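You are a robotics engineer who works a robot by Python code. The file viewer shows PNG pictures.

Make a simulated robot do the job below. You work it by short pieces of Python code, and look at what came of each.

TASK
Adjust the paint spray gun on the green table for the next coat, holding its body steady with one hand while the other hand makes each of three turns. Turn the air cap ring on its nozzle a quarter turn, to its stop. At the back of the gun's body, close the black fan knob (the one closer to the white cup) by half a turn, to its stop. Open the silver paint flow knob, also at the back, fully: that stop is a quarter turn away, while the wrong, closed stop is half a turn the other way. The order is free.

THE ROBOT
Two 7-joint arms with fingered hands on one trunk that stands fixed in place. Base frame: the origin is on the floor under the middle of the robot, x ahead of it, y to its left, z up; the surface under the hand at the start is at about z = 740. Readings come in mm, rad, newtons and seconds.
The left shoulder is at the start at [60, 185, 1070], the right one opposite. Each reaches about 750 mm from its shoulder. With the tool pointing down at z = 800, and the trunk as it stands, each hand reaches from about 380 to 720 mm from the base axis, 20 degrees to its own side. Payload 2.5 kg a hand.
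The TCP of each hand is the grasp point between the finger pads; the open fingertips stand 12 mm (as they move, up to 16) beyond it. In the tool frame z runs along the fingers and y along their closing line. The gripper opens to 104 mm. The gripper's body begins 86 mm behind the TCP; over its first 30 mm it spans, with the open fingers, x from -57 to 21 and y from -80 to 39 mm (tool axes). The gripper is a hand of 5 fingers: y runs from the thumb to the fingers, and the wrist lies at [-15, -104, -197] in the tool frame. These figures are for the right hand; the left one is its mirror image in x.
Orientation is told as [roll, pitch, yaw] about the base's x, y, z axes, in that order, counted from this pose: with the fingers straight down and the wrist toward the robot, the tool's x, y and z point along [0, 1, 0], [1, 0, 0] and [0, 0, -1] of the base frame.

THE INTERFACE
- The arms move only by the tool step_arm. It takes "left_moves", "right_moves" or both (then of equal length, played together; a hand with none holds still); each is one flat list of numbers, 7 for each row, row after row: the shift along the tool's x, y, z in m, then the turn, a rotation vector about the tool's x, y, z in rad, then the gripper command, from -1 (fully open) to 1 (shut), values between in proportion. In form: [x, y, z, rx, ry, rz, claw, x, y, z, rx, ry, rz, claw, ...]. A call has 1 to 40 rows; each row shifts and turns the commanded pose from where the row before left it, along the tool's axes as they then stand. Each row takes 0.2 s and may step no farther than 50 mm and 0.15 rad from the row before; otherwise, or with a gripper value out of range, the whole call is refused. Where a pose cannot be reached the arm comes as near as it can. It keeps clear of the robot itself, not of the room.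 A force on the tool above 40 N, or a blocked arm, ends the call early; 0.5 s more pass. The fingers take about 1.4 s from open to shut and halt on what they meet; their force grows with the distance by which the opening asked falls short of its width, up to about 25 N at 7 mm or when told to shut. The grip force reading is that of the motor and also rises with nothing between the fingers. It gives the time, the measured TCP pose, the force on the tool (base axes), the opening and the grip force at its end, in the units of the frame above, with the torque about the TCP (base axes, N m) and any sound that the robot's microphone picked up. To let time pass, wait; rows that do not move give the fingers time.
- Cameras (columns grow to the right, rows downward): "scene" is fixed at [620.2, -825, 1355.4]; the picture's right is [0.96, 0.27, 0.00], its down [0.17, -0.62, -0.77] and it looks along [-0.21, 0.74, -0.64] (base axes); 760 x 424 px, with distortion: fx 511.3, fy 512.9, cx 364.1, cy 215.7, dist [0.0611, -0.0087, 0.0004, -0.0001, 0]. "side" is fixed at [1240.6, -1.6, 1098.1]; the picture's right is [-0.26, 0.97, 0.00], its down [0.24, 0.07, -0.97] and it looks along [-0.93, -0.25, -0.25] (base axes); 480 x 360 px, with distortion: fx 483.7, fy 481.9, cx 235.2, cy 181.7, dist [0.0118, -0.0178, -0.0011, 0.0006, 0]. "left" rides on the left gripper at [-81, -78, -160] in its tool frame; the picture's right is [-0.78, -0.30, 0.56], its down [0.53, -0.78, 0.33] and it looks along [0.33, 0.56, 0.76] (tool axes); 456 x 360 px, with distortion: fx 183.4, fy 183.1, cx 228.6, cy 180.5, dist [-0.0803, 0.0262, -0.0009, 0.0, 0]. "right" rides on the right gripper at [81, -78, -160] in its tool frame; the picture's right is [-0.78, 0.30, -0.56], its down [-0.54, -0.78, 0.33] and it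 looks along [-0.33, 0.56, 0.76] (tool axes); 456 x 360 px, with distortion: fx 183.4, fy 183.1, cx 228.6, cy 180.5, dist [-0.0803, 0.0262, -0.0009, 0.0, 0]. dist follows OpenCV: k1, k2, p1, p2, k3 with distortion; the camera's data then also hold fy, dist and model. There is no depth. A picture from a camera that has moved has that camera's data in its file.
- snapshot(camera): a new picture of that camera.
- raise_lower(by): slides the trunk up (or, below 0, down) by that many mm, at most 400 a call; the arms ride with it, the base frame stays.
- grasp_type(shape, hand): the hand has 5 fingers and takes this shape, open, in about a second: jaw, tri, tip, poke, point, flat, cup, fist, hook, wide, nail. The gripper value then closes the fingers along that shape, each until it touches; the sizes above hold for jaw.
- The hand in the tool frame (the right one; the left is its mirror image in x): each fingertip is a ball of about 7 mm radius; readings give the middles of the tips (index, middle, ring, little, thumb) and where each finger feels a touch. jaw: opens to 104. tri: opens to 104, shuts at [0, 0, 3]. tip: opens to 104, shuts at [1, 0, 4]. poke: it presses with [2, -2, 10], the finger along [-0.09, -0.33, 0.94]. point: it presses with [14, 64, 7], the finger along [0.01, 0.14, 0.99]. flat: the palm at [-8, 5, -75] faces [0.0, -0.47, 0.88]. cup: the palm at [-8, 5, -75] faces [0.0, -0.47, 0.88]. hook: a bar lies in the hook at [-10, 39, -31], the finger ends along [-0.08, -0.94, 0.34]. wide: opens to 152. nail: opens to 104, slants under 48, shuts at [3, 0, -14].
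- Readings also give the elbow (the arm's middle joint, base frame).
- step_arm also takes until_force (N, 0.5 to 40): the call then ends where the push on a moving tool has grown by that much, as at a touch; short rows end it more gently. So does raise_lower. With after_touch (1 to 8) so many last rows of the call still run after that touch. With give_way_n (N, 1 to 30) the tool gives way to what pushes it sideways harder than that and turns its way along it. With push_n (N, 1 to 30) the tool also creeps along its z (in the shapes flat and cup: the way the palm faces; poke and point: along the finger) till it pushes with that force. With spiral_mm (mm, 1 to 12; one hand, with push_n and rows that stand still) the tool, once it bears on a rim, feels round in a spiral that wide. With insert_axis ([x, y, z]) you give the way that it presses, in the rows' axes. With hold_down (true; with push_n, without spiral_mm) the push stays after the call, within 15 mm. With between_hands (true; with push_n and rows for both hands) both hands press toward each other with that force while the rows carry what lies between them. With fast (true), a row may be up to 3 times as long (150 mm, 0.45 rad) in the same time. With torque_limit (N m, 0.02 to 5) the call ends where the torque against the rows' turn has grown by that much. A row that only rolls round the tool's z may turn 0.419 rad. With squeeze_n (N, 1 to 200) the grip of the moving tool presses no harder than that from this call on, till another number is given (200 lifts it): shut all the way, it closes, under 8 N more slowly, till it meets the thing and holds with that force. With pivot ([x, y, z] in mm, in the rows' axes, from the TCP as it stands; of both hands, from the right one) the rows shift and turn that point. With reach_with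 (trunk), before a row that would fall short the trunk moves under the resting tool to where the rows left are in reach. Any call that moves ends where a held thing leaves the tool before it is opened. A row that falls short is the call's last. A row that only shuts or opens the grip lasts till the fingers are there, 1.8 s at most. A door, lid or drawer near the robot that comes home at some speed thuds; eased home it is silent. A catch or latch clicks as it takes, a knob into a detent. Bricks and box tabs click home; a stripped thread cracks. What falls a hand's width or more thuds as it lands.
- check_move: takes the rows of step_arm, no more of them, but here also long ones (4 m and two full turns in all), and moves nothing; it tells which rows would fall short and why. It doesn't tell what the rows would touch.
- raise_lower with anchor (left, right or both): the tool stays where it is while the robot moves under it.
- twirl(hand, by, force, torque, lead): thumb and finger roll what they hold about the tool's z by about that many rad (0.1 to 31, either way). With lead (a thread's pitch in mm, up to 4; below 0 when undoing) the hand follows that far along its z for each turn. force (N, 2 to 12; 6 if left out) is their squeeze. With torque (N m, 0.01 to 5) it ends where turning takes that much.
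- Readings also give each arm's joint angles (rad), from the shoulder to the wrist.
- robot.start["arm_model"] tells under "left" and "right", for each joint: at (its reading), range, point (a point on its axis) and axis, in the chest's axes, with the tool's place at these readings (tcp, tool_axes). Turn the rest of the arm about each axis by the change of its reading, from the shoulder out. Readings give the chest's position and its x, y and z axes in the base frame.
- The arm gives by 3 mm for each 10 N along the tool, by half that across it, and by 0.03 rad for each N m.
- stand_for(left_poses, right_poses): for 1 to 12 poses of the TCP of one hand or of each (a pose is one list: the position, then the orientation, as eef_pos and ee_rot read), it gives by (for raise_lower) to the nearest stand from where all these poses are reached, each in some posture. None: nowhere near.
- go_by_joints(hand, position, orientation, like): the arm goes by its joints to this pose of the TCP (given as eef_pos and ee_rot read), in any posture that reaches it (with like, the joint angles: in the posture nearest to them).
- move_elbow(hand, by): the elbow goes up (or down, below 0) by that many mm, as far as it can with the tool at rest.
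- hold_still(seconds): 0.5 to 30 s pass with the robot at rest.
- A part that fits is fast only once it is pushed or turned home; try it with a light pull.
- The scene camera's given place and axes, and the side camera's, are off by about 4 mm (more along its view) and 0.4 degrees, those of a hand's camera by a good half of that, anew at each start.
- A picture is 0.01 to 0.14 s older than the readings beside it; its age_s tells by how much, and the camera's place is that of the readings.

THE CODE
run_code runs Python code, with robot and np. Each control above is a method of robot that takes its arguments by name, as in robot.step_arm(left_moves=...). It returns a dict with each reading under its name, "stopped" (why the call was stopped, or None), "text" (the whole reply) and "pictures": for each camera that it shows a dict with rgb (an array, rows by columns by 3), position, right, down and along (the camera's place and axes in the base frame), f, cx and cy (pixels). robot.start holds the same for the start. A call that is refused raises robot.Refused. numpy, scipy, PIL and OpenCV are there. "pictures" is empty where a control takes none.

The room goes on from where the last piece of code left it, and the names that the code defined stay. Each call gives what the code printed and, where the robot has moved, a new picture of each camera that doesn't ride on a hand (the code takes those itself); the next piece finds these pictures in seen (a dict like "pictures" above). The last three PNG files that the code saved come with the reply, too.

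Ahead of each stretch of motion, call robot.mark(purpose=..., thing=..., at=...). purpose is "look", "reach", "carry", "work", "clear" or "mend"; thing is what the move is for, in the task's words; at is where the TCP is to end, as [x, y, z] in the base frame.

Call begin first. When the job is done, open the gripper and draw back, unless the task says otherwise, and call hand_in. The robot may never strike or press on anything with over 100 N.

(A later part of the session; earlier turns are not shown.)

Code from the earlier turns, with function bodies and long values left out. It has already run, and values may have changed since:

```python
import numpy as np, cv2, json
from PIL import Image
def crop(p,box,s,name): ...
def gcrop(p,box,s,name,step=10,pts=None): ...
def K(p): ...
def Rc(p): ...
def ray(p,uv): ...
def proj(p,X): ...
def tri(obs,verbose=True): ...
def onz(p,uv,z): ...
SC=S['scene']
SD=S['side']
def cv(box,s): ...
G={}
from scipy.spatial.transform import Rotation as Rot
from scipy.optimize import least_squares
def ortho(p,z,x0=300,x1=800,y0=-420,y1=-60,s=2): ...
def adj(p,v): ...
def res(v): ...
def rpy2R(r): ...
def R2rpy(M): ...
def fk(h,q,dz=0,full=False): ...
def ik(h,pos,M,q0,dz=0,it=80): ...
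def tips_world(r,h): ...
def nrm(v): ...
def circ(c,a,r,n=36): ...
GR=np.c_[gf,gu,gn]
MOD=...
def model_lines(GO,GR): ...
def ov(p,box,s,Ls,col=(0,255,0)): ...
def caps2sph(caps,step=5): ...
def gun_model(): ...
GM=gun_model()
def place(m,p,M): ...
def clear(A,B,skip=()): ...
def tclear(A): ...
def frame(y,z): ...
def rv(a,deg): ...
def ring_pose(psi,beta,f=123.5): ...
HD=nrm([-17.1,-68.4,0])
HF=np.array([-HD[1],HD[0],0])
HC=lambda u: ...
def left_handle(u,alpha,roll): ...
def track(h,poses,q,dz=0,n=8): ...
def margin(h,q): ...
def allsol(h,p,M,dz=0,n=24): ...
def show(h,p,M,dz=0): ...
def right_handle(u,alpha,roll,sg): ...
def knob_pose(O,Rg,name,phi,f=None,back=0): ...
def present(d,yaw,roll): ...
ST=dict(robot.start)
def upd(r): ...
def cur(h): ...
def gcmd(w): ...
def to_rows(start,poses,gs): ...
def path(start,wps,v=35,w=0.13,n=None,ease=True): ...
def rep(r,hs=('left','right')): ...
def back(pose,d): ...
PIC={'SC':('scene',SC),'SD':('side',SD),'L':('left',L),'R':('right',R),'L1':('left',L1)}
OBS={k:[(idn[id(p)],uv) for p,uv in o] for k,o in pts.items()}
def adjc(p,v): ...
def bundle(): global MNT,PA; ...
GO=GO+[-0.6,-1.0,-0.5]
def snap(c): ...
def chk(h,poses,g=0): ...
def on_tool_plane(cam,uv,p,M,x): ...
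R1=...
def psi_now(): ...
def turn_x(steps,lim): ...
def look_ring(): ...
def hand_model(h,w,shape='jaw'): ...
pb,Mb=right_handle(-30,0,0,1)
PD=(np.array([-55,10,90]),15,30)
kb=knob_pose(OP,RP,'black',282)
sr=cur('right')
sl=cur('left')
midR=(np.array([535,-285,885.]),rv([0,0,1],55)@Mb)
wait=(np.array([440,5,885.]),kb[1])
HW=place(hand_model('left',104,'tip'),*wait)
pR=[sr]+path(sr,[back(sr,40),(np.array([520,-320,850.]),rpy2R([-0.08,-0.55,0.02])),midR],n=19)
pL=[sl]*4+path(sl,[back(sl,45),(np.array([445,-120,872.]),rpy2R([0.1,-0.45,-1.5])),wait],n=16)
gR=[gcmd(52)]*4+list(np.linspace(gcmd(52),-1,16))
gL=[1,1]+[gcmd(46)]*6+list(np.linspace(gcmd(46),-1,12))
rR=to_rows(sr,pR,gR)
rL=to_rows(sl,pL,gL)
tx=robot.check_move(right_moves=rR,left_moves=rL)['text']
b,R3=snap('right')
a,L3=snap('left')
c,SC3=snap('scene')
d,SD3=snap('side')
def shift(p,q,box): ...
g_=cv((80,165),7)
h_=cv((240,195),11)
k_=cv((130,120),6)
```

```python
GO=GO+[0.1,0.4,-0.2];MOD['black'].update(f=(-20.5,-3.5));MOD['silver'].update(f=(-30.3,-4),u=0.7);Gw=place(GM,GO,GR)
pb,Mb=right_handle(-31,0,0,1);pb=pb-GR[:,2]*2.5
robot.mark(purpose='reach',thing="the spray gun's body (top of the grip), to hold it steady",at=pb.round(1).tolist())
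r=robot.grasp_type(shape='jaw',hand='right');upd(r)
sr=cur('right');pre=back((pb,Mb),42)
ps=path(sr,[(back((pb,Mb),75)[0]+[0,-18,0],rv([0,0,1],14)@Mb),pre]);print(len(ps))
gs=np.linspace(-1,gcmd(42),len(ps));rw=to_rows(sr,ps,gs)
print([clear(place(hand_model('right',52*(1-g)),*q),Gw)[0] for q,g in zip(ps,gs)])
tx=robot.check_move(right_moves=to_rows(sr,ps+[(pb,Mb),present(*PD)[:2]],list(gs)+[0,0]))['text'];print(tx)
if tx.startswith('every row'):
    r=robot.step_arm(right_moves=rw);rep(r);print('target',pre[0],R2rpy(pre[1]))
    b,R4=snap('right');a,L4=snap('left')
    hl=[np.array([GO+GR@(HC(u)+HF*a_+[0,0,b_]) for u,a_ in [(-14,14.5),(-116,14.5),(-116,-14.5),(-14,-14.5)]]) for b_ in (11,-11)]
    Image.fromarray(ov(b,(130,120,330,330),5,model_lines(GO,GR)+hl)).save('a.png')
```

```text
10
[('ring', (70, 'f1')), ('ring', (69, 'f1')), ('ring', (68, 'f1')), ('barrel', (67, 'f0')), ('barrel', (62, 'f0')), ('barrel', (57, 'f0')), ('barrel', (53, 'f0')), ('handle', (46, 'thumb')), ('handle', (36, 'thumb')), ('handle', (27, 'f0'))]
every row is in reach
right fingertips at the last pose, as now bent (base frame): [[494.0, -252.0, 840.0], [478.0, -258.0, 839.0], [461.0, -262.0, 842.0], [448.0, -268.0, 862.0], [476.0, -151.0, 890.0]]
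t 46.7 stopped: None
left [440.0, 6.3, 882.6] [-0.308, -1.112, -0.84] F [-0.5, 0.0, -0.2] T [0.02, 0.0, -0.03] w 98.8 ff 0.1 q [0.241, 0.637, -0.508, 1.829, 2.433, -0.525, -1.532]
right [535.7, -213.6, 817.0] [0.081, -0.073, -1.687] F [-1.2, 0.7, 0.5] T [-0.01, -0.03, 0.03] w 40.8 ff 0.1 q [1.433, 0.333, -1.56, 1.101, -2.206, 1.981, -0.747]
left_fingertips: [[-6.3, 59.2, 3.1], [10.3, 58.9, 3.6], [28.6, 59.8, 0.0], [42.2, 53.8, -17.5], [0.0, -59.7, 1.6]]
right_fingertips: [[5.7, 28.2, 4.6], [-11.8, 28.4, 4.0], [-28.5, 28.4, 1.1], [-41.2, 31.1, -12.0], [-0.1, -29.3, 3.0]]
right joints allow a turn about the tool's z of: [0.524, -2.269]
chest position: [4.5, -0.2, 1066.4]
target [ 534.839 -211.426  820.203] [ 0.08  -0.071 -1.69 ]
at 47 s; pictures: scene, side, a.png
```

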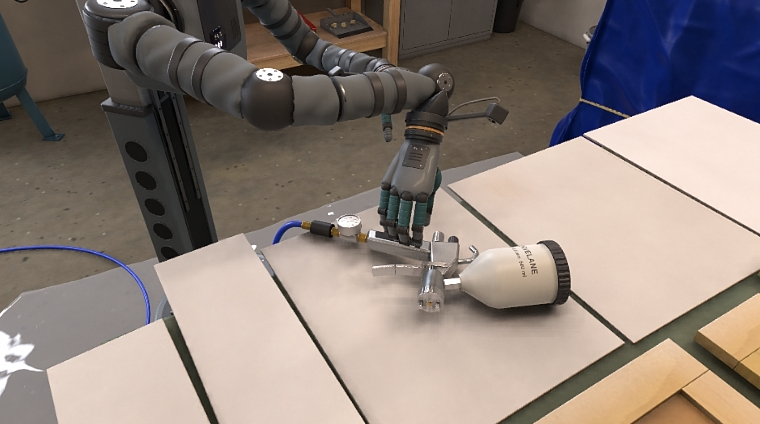

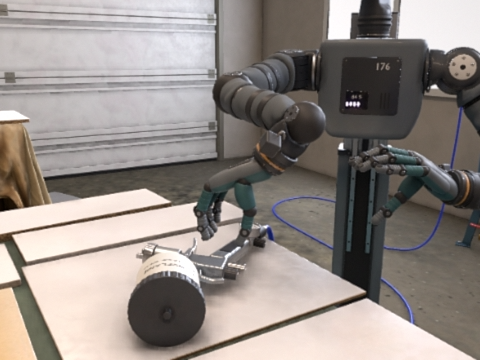

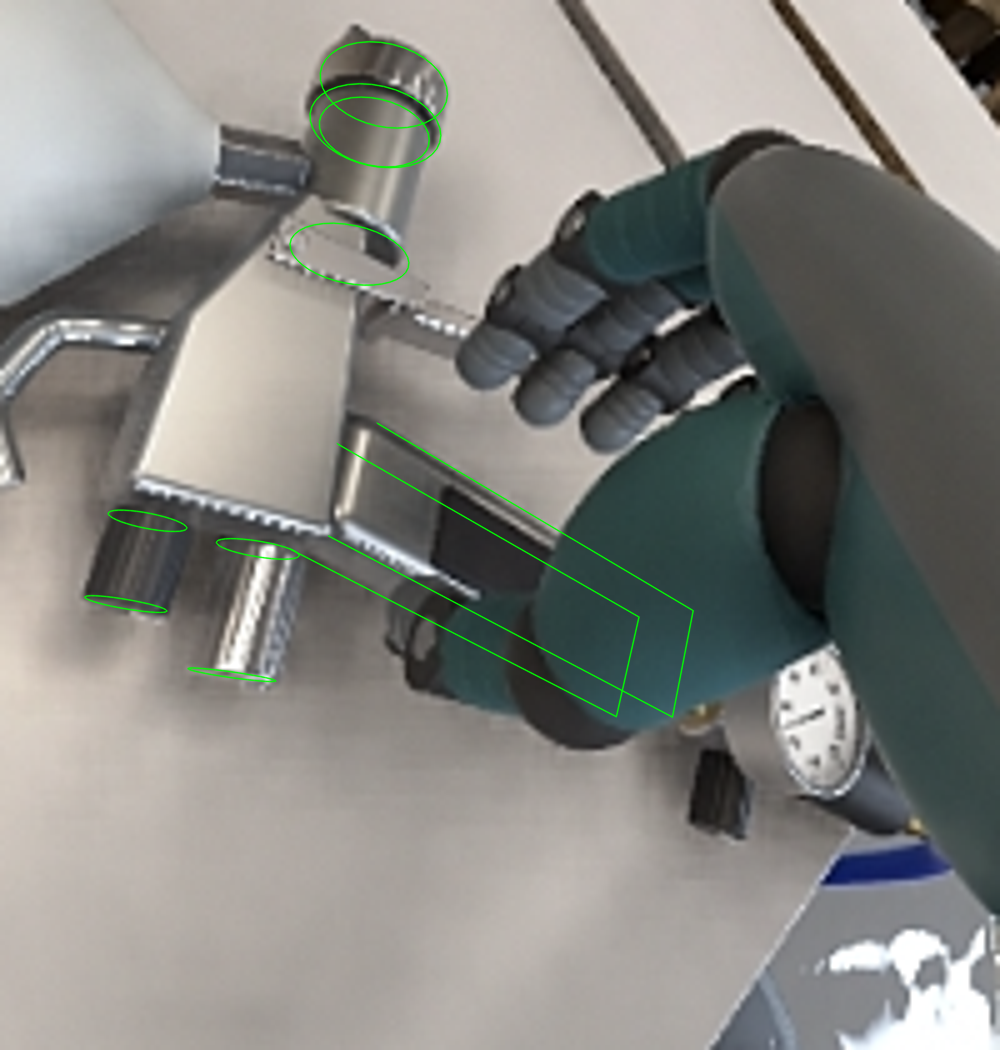

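```python
sr=cur('right');ps=path(sr,[(pb+[0,-0.3,0.8],Mb)],n=5)
r=robot.step_arm(right_moves=to_rows(sr,ps,[gcmd(42)]*5));rep(r,['right']);print('target',pb)
print(((tips_world(ST,'right')-GO)@GR-HC(-31))@np.c_[HF,HD,[0,0,1]]);print((tips_world(ST,'right')-GO)@GR)
b,R5=snap('right');d,_=snap('side');a,_=snap('left')
Image.fromarray(np.hstack([ov(b,(130,140,290,290),5,model_lines(GO,GR)),ov(d,(180,210,280,285),10,[])])).save('a.png')
```

```text
t 48.0 stopped: None
right [537.7, -214.4, 781.9] [0.08, -0.073, -1.696] F [0.0, 0.5, -0.1] T [0.02, 0.0, 0.01] w 41.1 ff 0.0 q [1.391, 0.298, -1.634, 1.021, -2.187, 1.883, -0.719]
left_fingertips: [[-6.3, 59.2, 3.1], [10.3, 58.9, 3.6], [28.6, 59.8, 0.0], [42.2, 53.8, -17.5], [0.0, -59.7, 1.6]]
right_fingertips: [[5.7, 28.2, 4.6], [-11.8, 28.4, 4.0], [-28.5, 28.4, 1.1], [-41.2, 31.1, -12.0], [-0.1, -29.3, 3.0]]
right joints allow a turn about the tool's z of: [0.349, -2.094]
chest position: [4.7, 0.4, 1068.1]
target [ 537.809 -214.769  778.442]
[[ 28.136  -7.663   0.446]
 [ 28.234   9.838   1.05 ]
 [ 28.132  26.537   3.953]
 [ 30.726  39.249  17.062]
 [-29.4    -2.191   1.901]]
[[ 38.904 -30.39    0.446]
 [ 34.756 -47.392   1.05 ]
 [ 30.606 -63.567   3.953]
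 [ 30.039 -76.529  17.062]
 [-18.241 -21.744   1.901]]
at 48 s; pictures: scene, side, a.png
```

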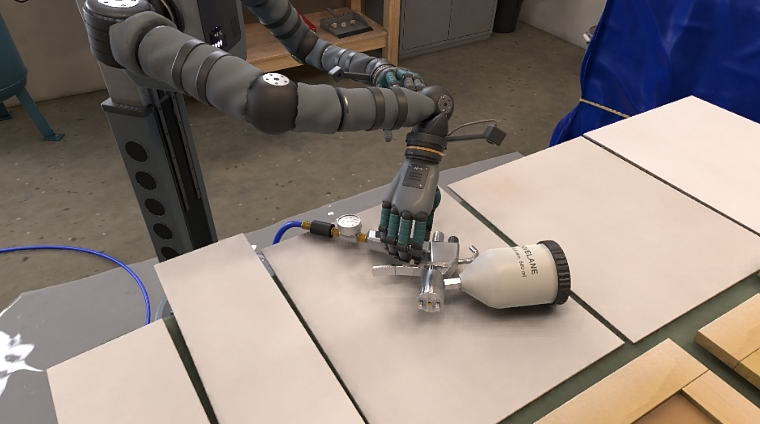

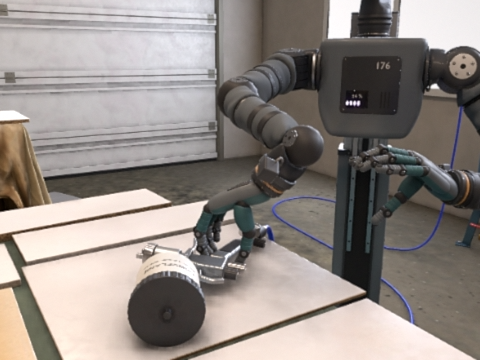

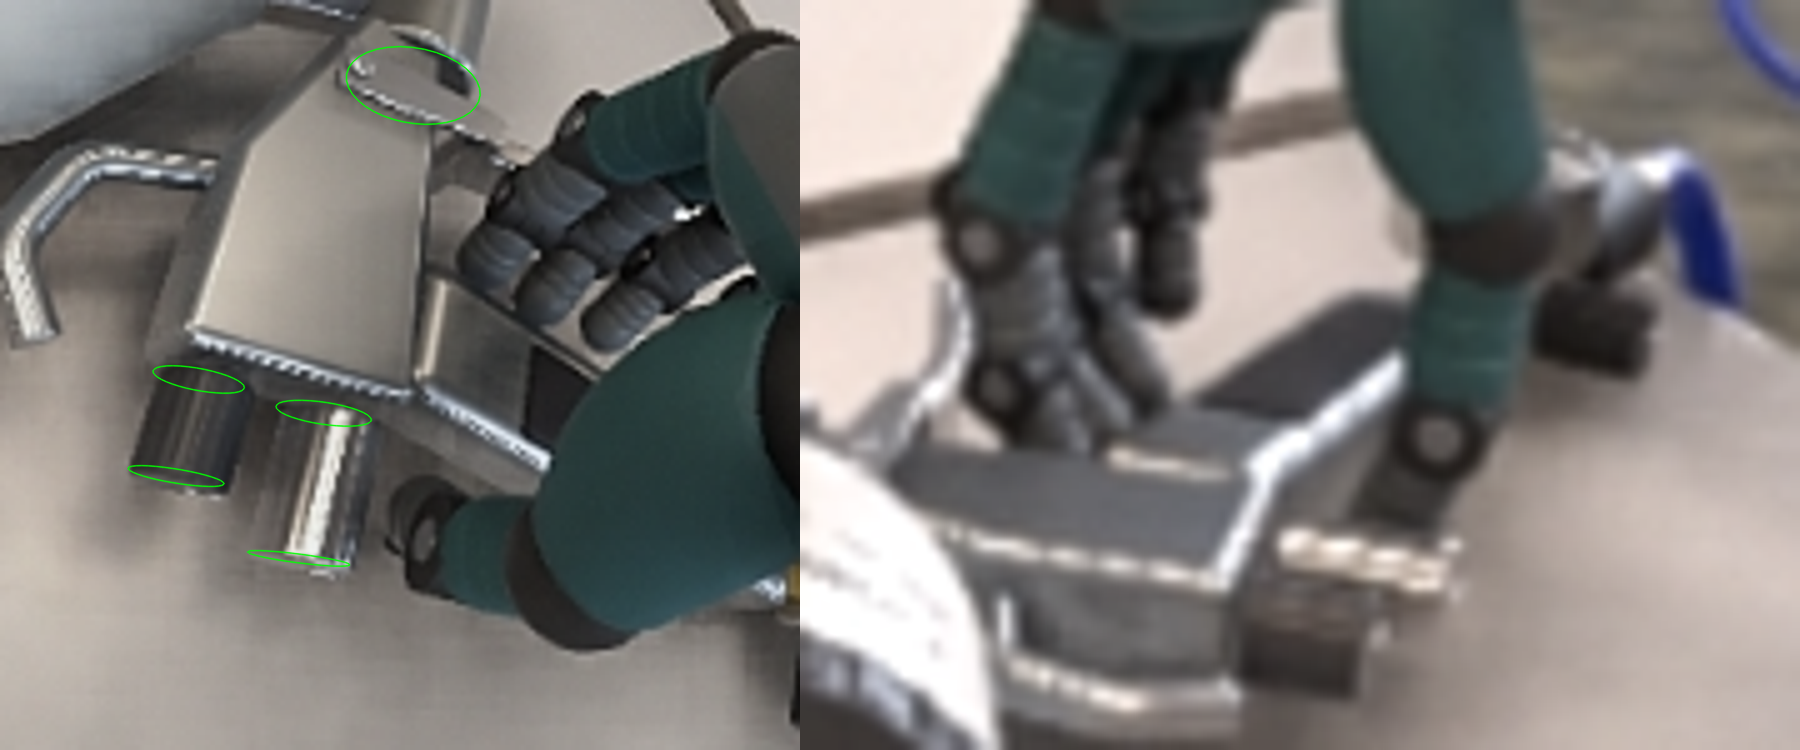

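```python
r=robot.step_arm(right_moves=[0,0.0005,0.003,0,0,0,gcmd(34), 0,0,0,0,0,0,1],squeeze_n=200);rep(r,['right'])
print(((tips_world(ST,'right')-GO)@GR-HC(-31))@np.c_[HF,HD,[0,0,1]])
b6,R6=snap('right');d,SD6=snap('side');grasp0=cur('right')
print(shift(SD3,SD6,(122,280,210,350)))
Image.fromarray(np.hstack([ov(b6,(130,140,290,290),5,model_lines(GO,GR)),ov(d,(180,210,280,285),10,[])])).save('a.png')
```

```text
t 49.6 stopped: None
right [538.1, -214.4, 777.8] [0.079, -0.072, -1.692] F [-1.5, -2.1, 0.3] T [0.04, -0.01, 0.18] w 24.8 ff 24.9 q [1.386, 0.297, -1.637, 1.014, -2.189, 1.873, -0.724]
left_fingertips: [[-6.3, 59.2, 3.1], [10.3, 58.9, 3.6], [28.6, 59.8, 0.0], [42.2, 53.8, -17.5], [0.0, -59.7, 1.6]]
right_fingertips: [[6.4, 20.9, 4.2], [-10.8, 19.9, 3.8], [-26.5, 21.3, -0.4], [-43.1, 19.6, -11.4], [-0.3, -19.3, 2.8]]
right_touch: [[6.3, 16.4, 4.2], [-10.7, 15.8, 3.9], [-26.8, 16.3, 0.2], [-42.0, 15.6, -11.9], [-0.3, -15.0, 3.3]]
right joints allow a turn about the tool's z of: [0.349, -2.094]
chest position: [4.7, -0.0, 1068.0]
[[ 20.471  -8.554  -3.31 ]
 [ 19.439   8.644  -2.896]
 [ 20.806  24.343   1.32 ]
 [ 19.062  40.93   12.333]
 [-19.743  -1.927  -1.953]]
(array([-0.04, -0.03], dtype=float32), 0.998)
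at 50 s; pictures: scene, side, a.png
```

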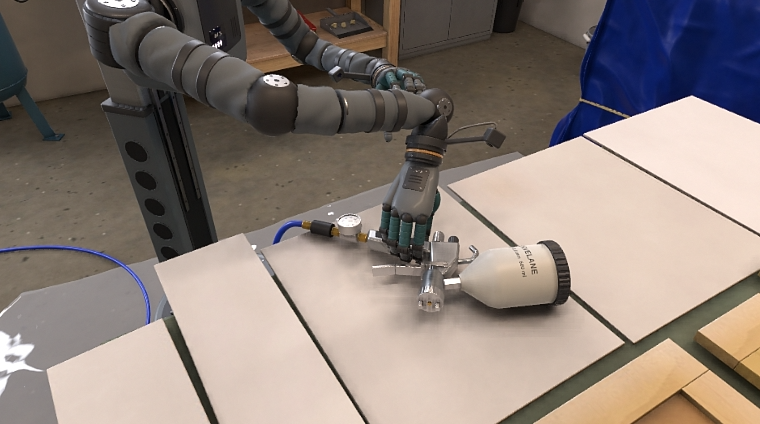

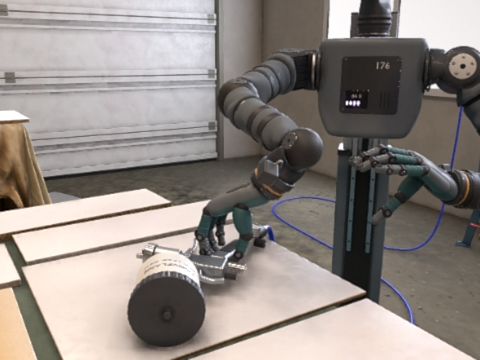

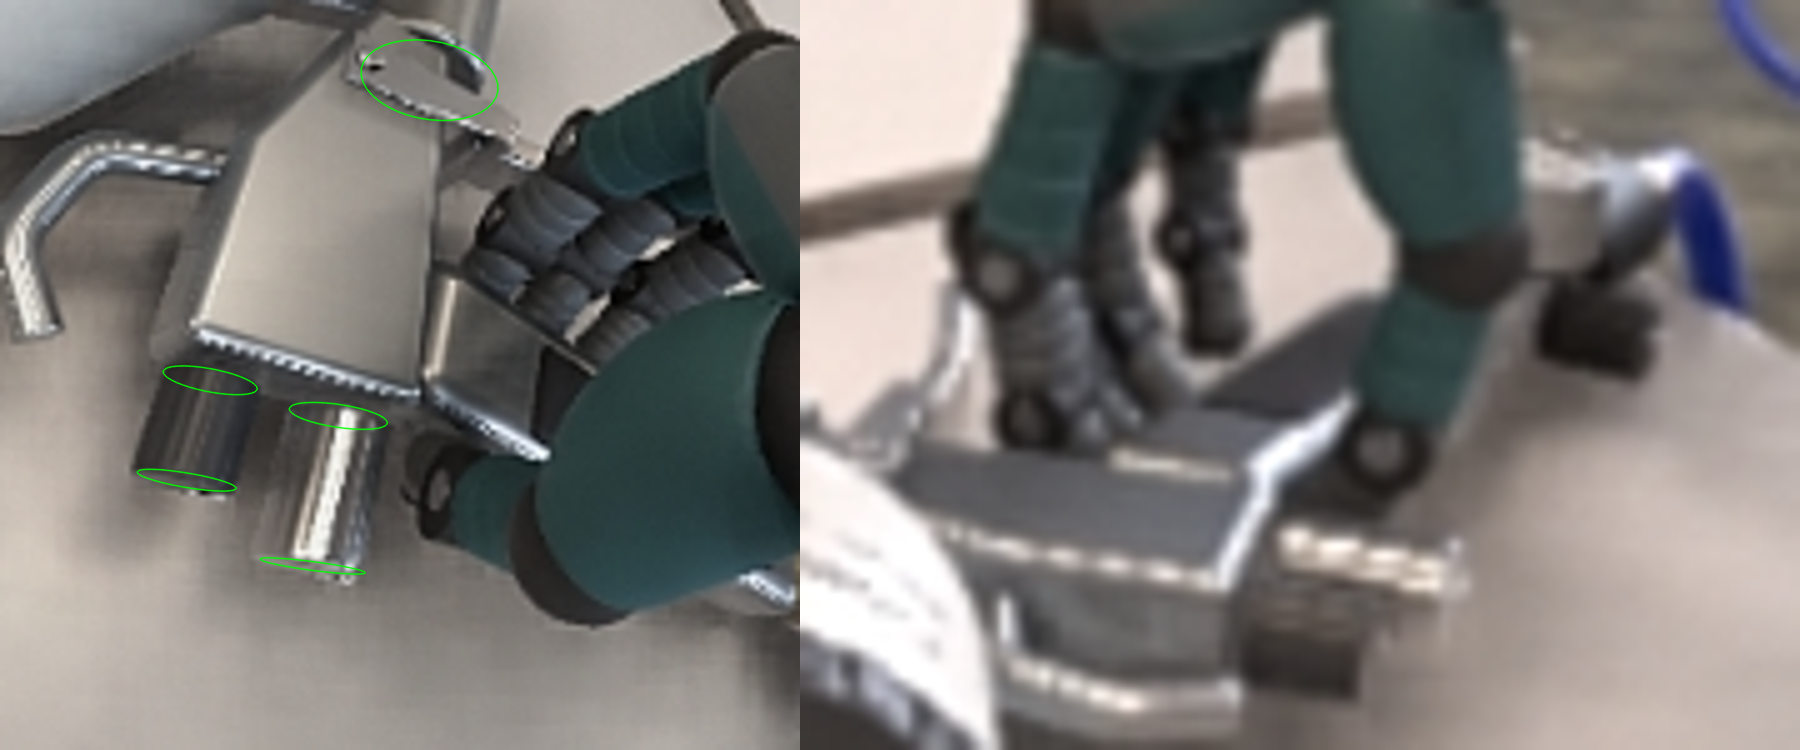

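```python
pP,MP,OP,RP=present(*PD)
robot.mark(purpose='carry',thing='the spray gun: raise it so that its knobs face the left hand',at=pP.round(1).tolist())
sr=cur('right');ps=path(sr,[(sr[0]+[0,0,20],sr[1])],n=5)
r=robot.step_arm(right_moves=to_rows(sr,ps+[ps[-1]]*2,[1]*7));rep(r,['right'])
b7,R7=snap('right');d,SD7=snap('side');a,_=snap('left')
print('in hand',shift(R6,R7,(135,160,215,262)),'lid',shift(SD6,SD7,(122,280,210,350)))
Image.fromarray(np.hstack([ov(b7,(130,140,290,290),5,[]),ov(a,(230,170,430,280),6,[])[:750][np.clip(np.arange(750),0,659)]])).save('a.png')
```

```text
t 51.1 stopped: None
right [536.4, -214.5, 796.7] [0.078, -0.066, -1.694] F [0.2, 0.5, -9.7] T [0.2, 0.04, 0.11] w 23.5 ff 24.9 q [1.433, 0.325, -1.648, 1.072, -2.145, 1.906, -0.712]
left_mean force: [0.07, -0.16, -0.52]
left_fingertips: [[-6.3, 59.2, 3.1], [10.3, 58.9, 3.6], [28.6, 59.8, 0.0], [42.2, 53.8, -17.5], [0.0, -59.7, 1.6]]
right_mean force: [0.53, -0.05, -9.36]
right_fingertips: [[6.4, 20.9, 4.2], [-9.3, 19.7, 4.2], [-27.2, 19.7, 0.4], [-42.3, 19.1, -12.0], [0.1, -19.9, 2.7]]
right_touch: [[5.8, 17.3, 4.5], [-10.6, 15.7, 2.4], [-26.8, 14.8, 0.2], [-42.5, 15.0, -11.6], [1.2, -15.4, 3.2]]
right joints allow a turn about the tool's z of: [0.524, -2.094]
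chest position: [6.0, 0.1, 1069.5]
in hand (array([ 0.17, -0.58], dtype=float32), 0.687) lid (array([-7.18, -1.41], dtype=float32), 0.923)
at 52 s; pictures: scene, side, a.png
```

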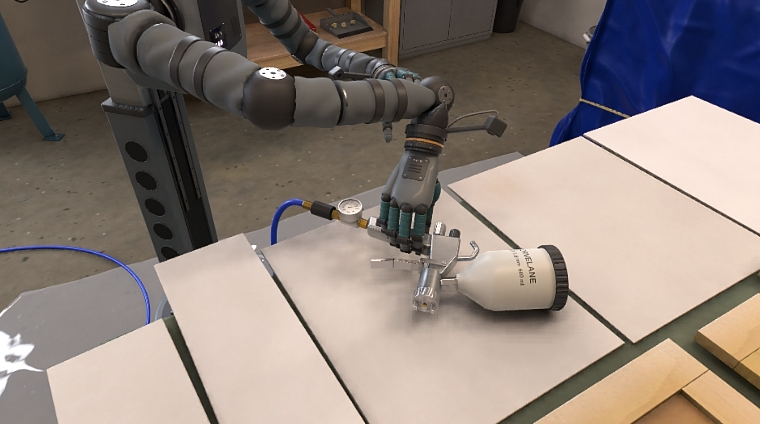

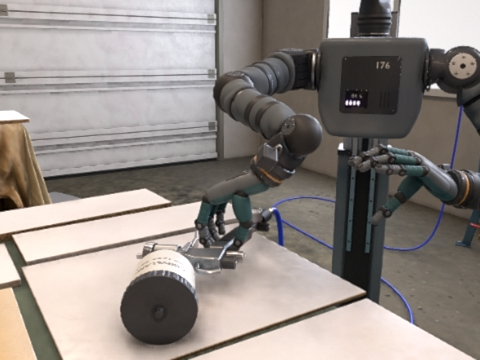

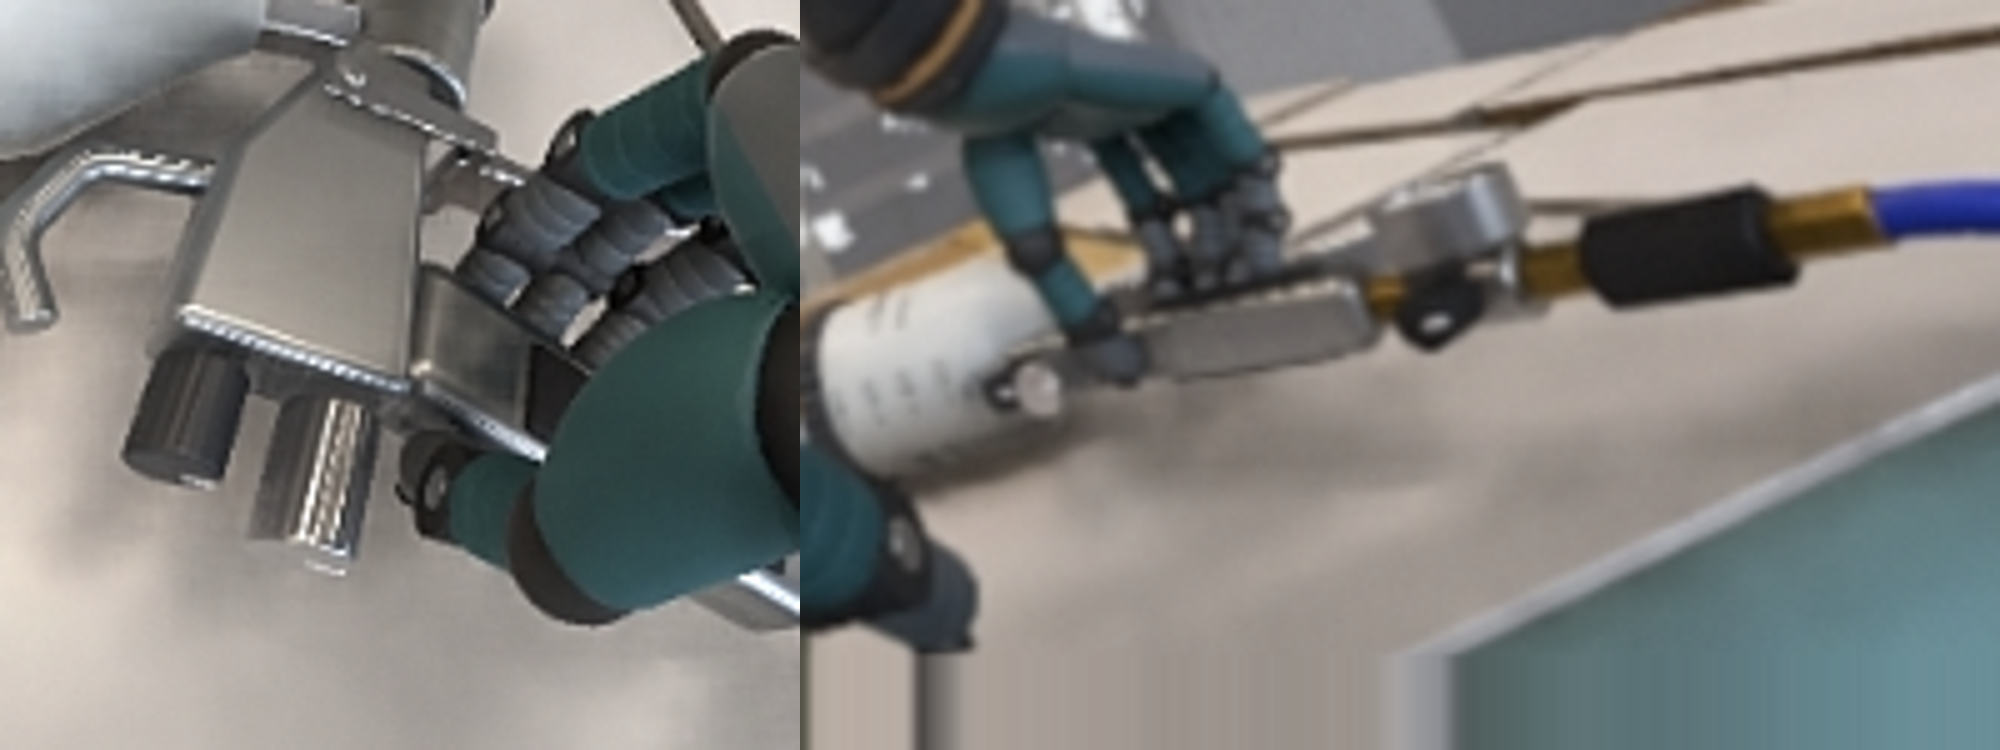

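```python
b8,R8=snap('right');d8,SD8=snap('side');c8_,SC8=snap('scene');a8,L8=snap('left')
print('since last: in hand',shift(R7,R8,(135,160,215,262)),'lid',shift(SD7,SD8,(115,280,205,350)),'nozzle',shift(SD7,SD8,(130,235,180,262)))
gcrop(R8,(120,110,270,270),7,'a.png')
gcrop(SC8,(330,190,500,325),7,'b.png')
gcrop(SD8,(125,195,285,295),8,'c.png')
```

```text
since last: in hand (array([ 0.15, -0.02], dtype=float32), 0.985) lid (array([-0., -0.], dtype=float32), 1.0) nozzle (array([-0., -0.], dtype=float32), 1.0)
at 52 s; pictures: a.png, b.png, c.png
```

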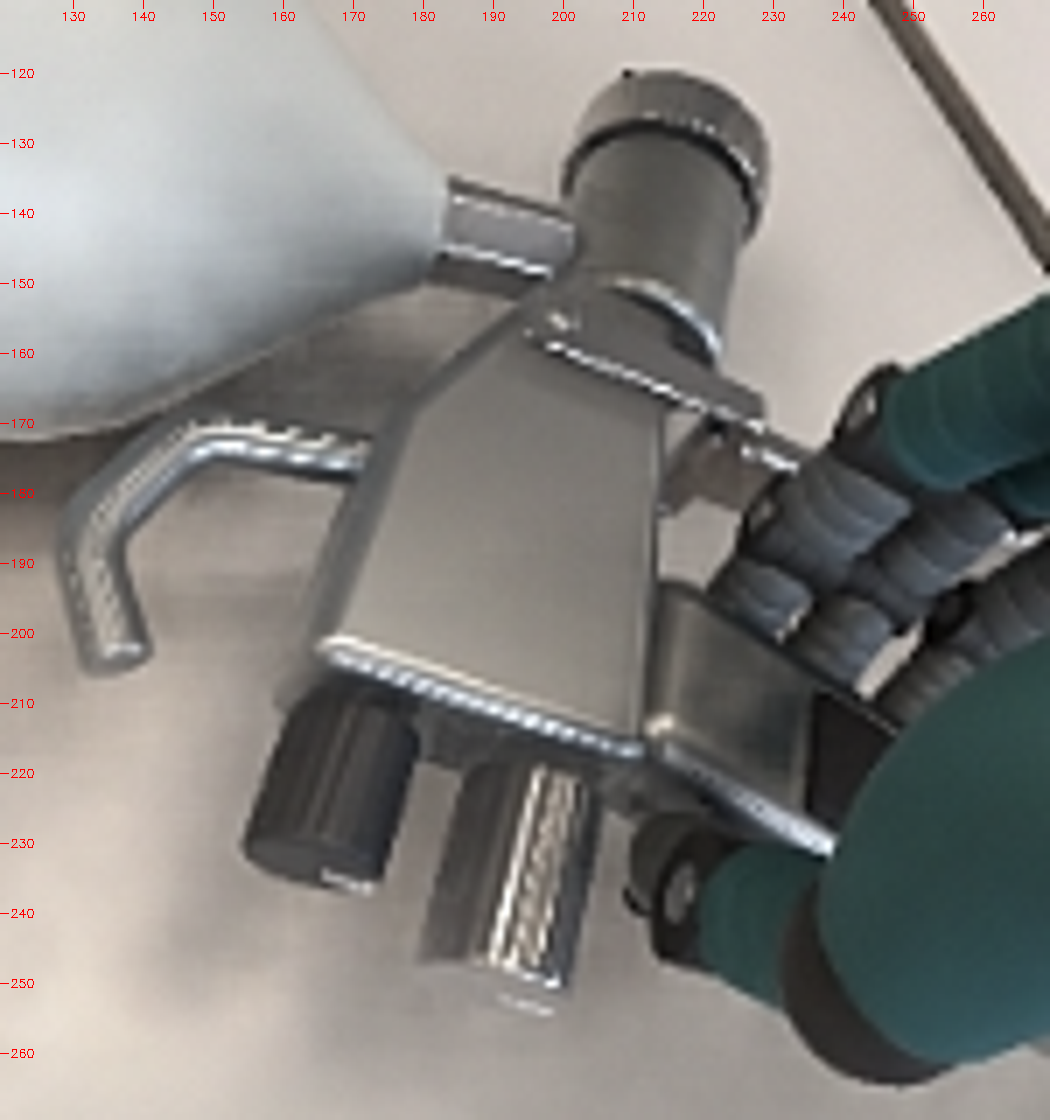

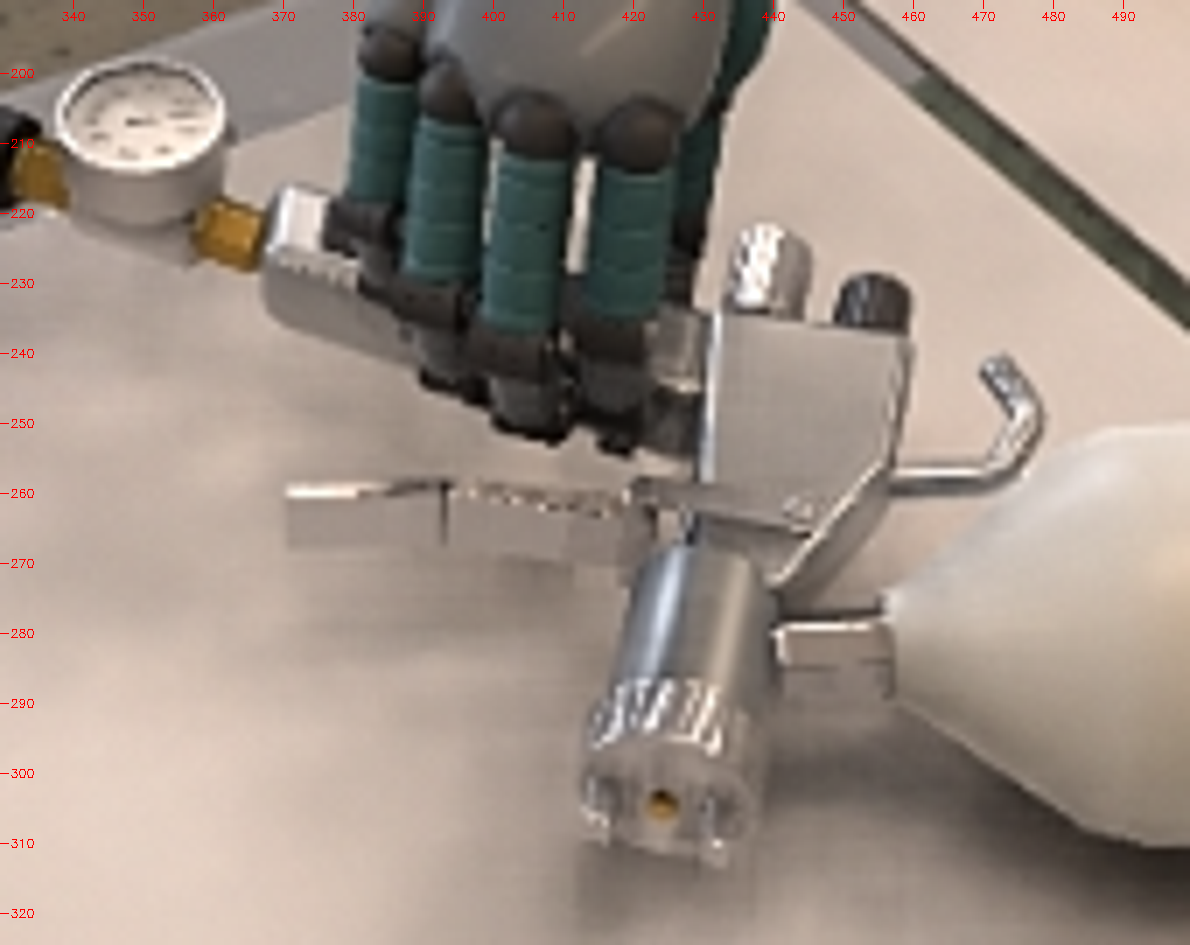

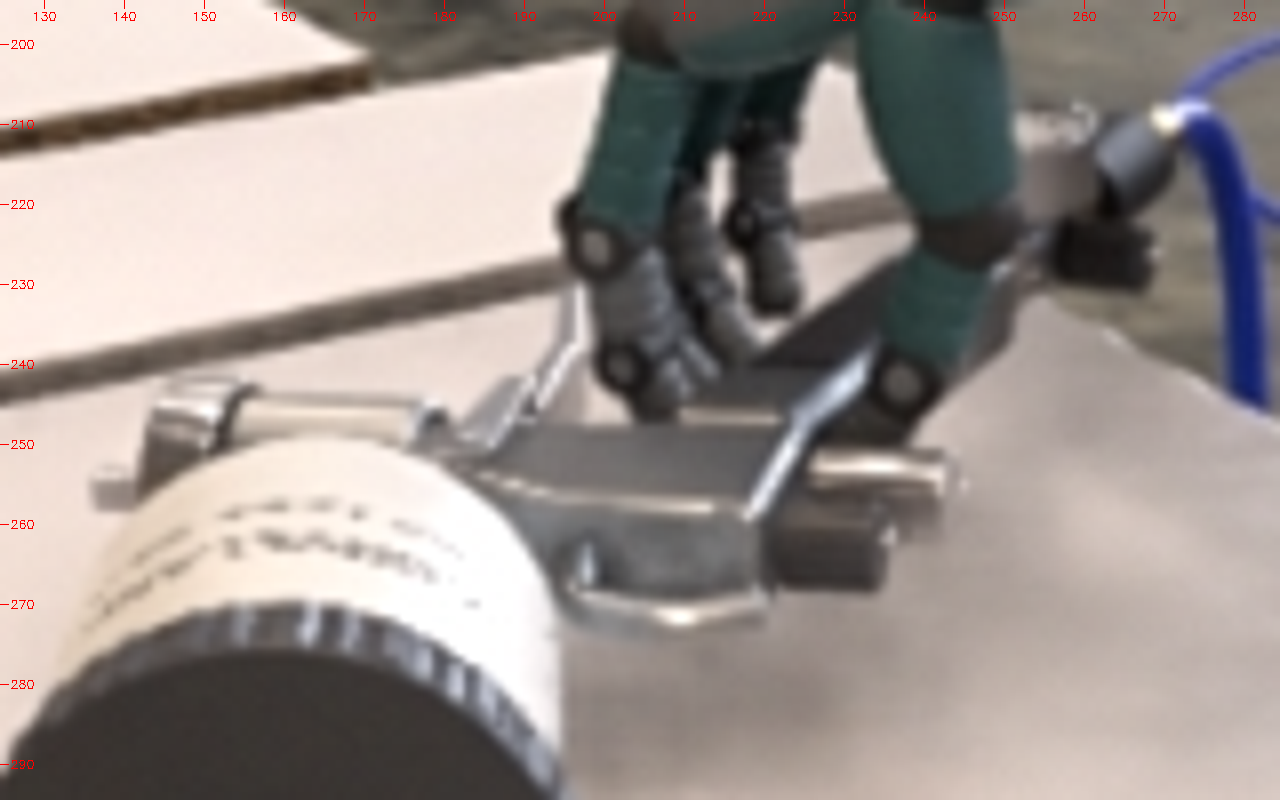

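```python
GO0,GR0=GO.copy(),GR.copy()
GP={k:(G[k]-(GO-[0.1,0.4,-0.2]))@GR for k in G}
GP['silver_end']=np.array([-30.3,0.8,0]);GP['black_end']=np.array([-20.5,25.1,0]);GP['nozzle']=np.array([133,-7,0.]);GP['hornA']=np.array([142,5.6,0]);GP['hornB']=np.array([142,-19.6,0])
def fitpose(obs,O,Rg,verbose=True):
    def res(v):
        M=Rot.from_rotvec(v[3:]).as_matrix()@Rg
        return np.concatenate([(proj(c,O+v[:3]+M@GP[k])[0]-uv) for c,k,uv in obs])
    s=least_squares(res,np.zeros(6),loss='soft_l1',x_scale=[1,1,1,.01,.01,.01])
    if verbose: print([(o[1],np.round(e,1).tolist()) for o,e in zip(obs,res(s.x).reshape(-1,2))])
    return O+s.x[:3],Rot.from_rotvec(s.x[3:]).as_matrix()@Rg
u_=cv((120,110),7);v_=cv((330,190),7);w_=cv((125,195),8)
obs=[(b8,k,u_(*uv)) for k,uv in dict(body_back_top=(326,646),body_back_bot=(636,750),pivot=(563,320),hook_tip=(115,662),black_end=(308,862),silver_end=(492,980)).items()]
obs+=[(c8_,k,v_(*uv)) for k,uv in dict(gauge=(140,118),body_back_top=(902,338),body_back_bot=(715,316),pivot=(797,507),hook_tip=(995,365),trigger_tip=(287,490),nozzle=(662,805)).items()]
obs+=[(d8,k,w_(*uv)) for k,uv in dict(body_back_top=(752,512),body_back_bot=(802,422),black_end=(884,548),silver_end=(945,492),hornA=(95,495),trigger_tip=(575,288)).items()]
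GO,GR=fitpose(obs,GO0,GR0)
print(GO,GR,'rot in gun frame',np.degrees(Rot.from_matrix(GR0.T@GR).as_rotvec()),'world',np.degrees(Rot.from_matrix(GR@GR0.T).as_rotvec()))
print('tips',((tips_world(ST,'right')-GO)@GR-HC(-31))@np.c_[HF,HD,[0,0,1]])
print('black',GO+GR@GP['black_end'],'ring',GO+GR@[123,-7,0])
Ls=model_lines(GO,GR)
Image.fromarray(np.hstack([ov(b8,(120,110,270,270),5,Ls),ov(a8,(240,195,320,275),10,Ls)])).save('a.png')
```

```text
[('body_back_top', [-0.1, -0.1]), ('body_back_bot', [-0.3, -1.3]), ('pivot', [-1.4, 0.1]), ('hook_tip', [1.0, -0.0]), ('black_end', [0.3, -0.5]), ('silver_end', [-0.8, 0.5]), ('gauge', [-0.3, -0.1]), ('body_back_top', [-0.3, -0.1]), ('body_back_bot', [0.1, -0.7]), ('pivot', [0.3, -0.2]), ('hook_tip', [-0.8, -0.6]), ('trigger_tip', [-0.4, 0.2]), ('nozzle', [-0.2, -0.8]), ('body_back_top', [0.0, -0.1]), ('body_back_bot', [-0.5, 0.4]), ('black_end', [-0.6, -0.0]), ('silver_end', [0.8, 0.6]), ('hornA', [1.4, 0.2]), ('trigger_tip', [-0.4, -0.0])]
[ 564.823 -201.668  794.782] [[ 0.082  0.997  0.01 ]
 [-0.994  0.083 -0.067]
 [-0.068 -0.005  0.998]] rot in gun frame [-3.732  8.849 -2.745] world [ 8.485  4.625 -2.528]
tips [[ 21.061  -9.256   1.684]
 [ 20.655   6.397   0.028]
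 [ 21.068  24.577   2.069]
 [ 19.659  40.866  12.784]
 [-19.236  -1.324  -2.775]]
black [ 588.156 -179.213  796.05 ] ring [ 567.935 -324.549  786.508]
at 52 s; pictures: a.png
```

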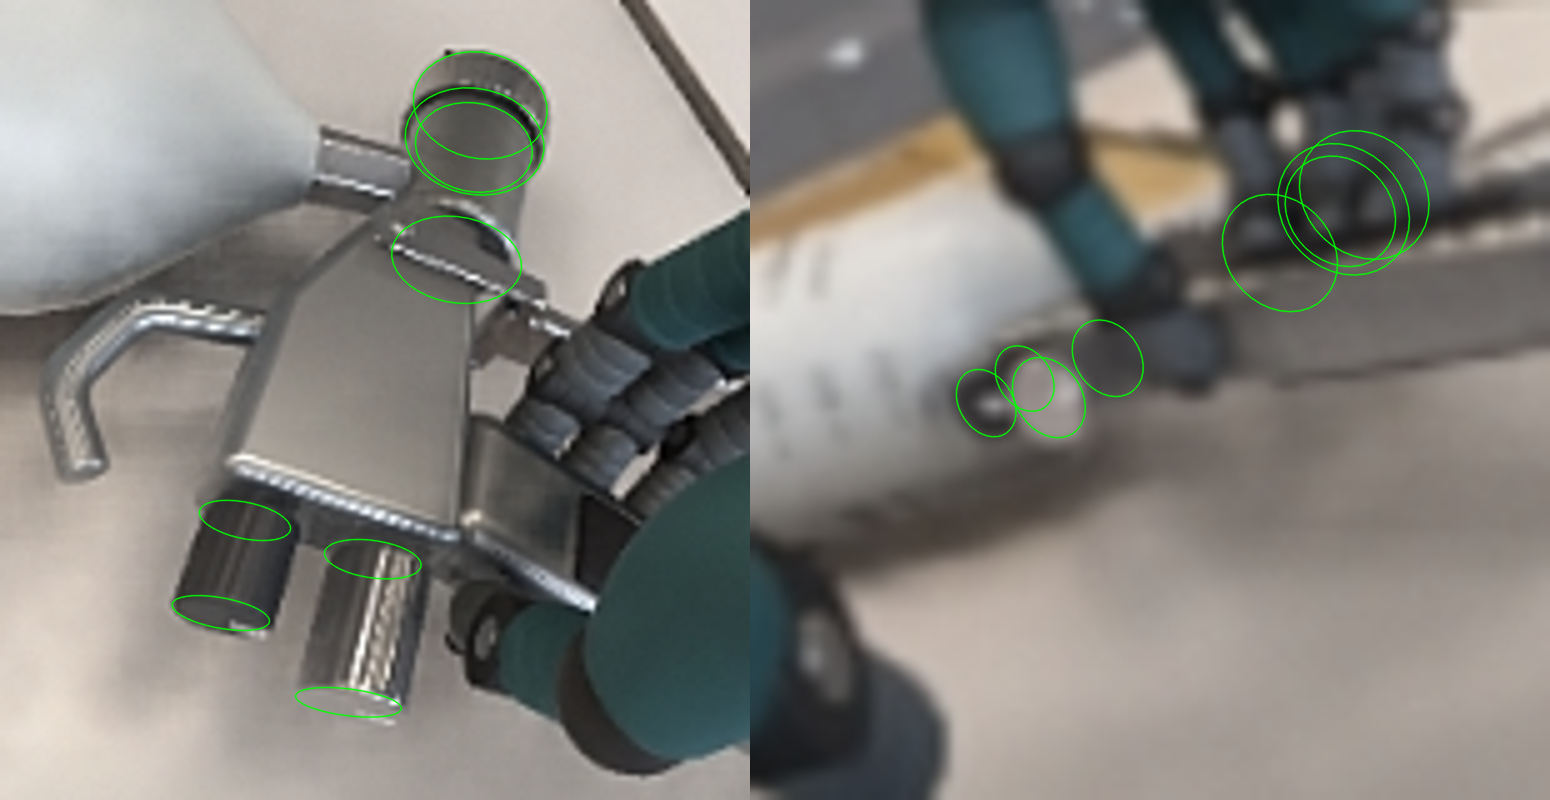

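```python
def knob_pose2(O,Rg,name,phi,gam=0,th=0,f=None):
    m=MOD[name];f={'black':-13,'silver':-22}[name] if f is None else f
    C=O+Rg@[f,m['u'],0];a=np.radians(phi)
    tdir=Rg@[0,-np.cos(a),np.sin(a)];M=frame(-tdir,Rg[:,0])
    M=M@rv([0,1,0],gam)@rv([1,0,0],th)
    return C-M@[-0.5,0,3.5],M
Gw=place(GM,GO,GR);HR=place(hand_model('right',26),*cur('right'))
HLm=hand_model('left',24,'tip')
def ev(O,Rg,Gw,HR,name,phi,gam,th):
    pp,MM=knob_pose2(O,Rg,name,phi,gam,th);H=place(HLm,pp,MM)
    w=pp+MM@[15,-104,-197]
    return round(np.linalg.norm(w-[60,185,1069])),tclear(H),clear(H,HR)[0],clear(H,Gw,(name,))[0]
for phi in (70,80,90,100):
  for gam in (0,-10,-20,10):
    for th in (0,8,-8):
        e=ev(GO,GR,Gw,HR,'black',phi,gam,th)
        if e[0]<518 and e[1][0]>3: print(phi,gam,th,e,'|',ev(GO,GR,Gw,HR,'silver',phi,gam,th))
```

```text
70 -10 0 (504, (7, 'palm'), ('thumb', (16, 'f3')), ('silver', (9, 'thumb'))) | (480, (8, 'palm'), ('thumb', (0, 'thumb')), ('black', (12, 'f0')))
70 -10 -8 (499, (13, 'f2'), ('thumb', (12, 'f3')), ('block', (8, 'thumb'))) | (475, (14, 'f2'), ('thumb', (-2, 'thumb')), ('black', (13, 'f0')))
70 -20 -8 (485, (11, 'f2'), ('thumb', (6, 'f3')), ('silver', (6, 'f2'))) | (461, (12, 'f2'), ('thumb', (-3, 'thumb')), ('black', (13, 'f0')))
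80 -10 0 (513, (11, 'f0'), ('thumb', (11, 'f3')), ('silver', (9, 'f2'))) | (489, (12, 'f0'), ('thumb', (3, 'thumb')), ('black', (14, 'f0')))
80 -10 -8 (512, (17, 'f0'), ('thumb', (8, 'f3')), ('silver', (9, 'f2'))) | (487, (17, 'f0'), ('thumb', (1, 'thumb')), ('block', (16, 'thumb')))
80 -20 0 (494, (10, 'f0'), ('thumb', (5, 'f3')), ('silver', (6, 'f2'))) | (470, (10, 'f0'), ('thumb', (1, 'thumb')), ('black', (14, 'f0')))
80 -20 -8 (495, (15, 'f0'), ('thumb', (1, 'f3')), ('silver', (6, 'f2'))) | (470, (16, 'f0'), ('thumb', (-1, 'thumb')), ('block', (16, 'thumb')))
90 -20 0 (503, (11, 'f0'), ('thumb', (0, 'f3')), ('silver', (6, 'f2'))) | (478, (11, 'f0'), ('thumb', (4, 'thumb')), ('black', (17, 'f0')))
90 -20 8 (502, (5, 'f0'), ('thumb', (3, 'f3')), ('silver', (6, 'f2'))) | (478, (6, 'f0'), ('thumb', (5, 'thumb')), ('block', (15, 'f0')))
90 -20 -8 (508, (17, 'f0'), ('thumb', (-3, 'f3')), ('silver', (6, 'f2'))) | (484, (17, 'f0'), ('thumb', (2, 'thumb')), ('block', (16, 'thumb')))
100 -20 0 (515, (13, 'f0'), ('thumb', (-5, 'f3')), ('silver', (6, 'f2'))) | (491, (13, 'f0'), ('thumb', (7, 'thumb')), ('black', (15, 'thumb')))
100 -20 8 (510, (7, 'f0'), ('thumb', (-1, 'f3')), ('silver', (6, 'f2'))) | (485, (8, 'f0'), ('thumb', (8, 'thumb')), ('block', (15, 'f0')))
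at 52 s; pictures: none, as the robot has not moved
```

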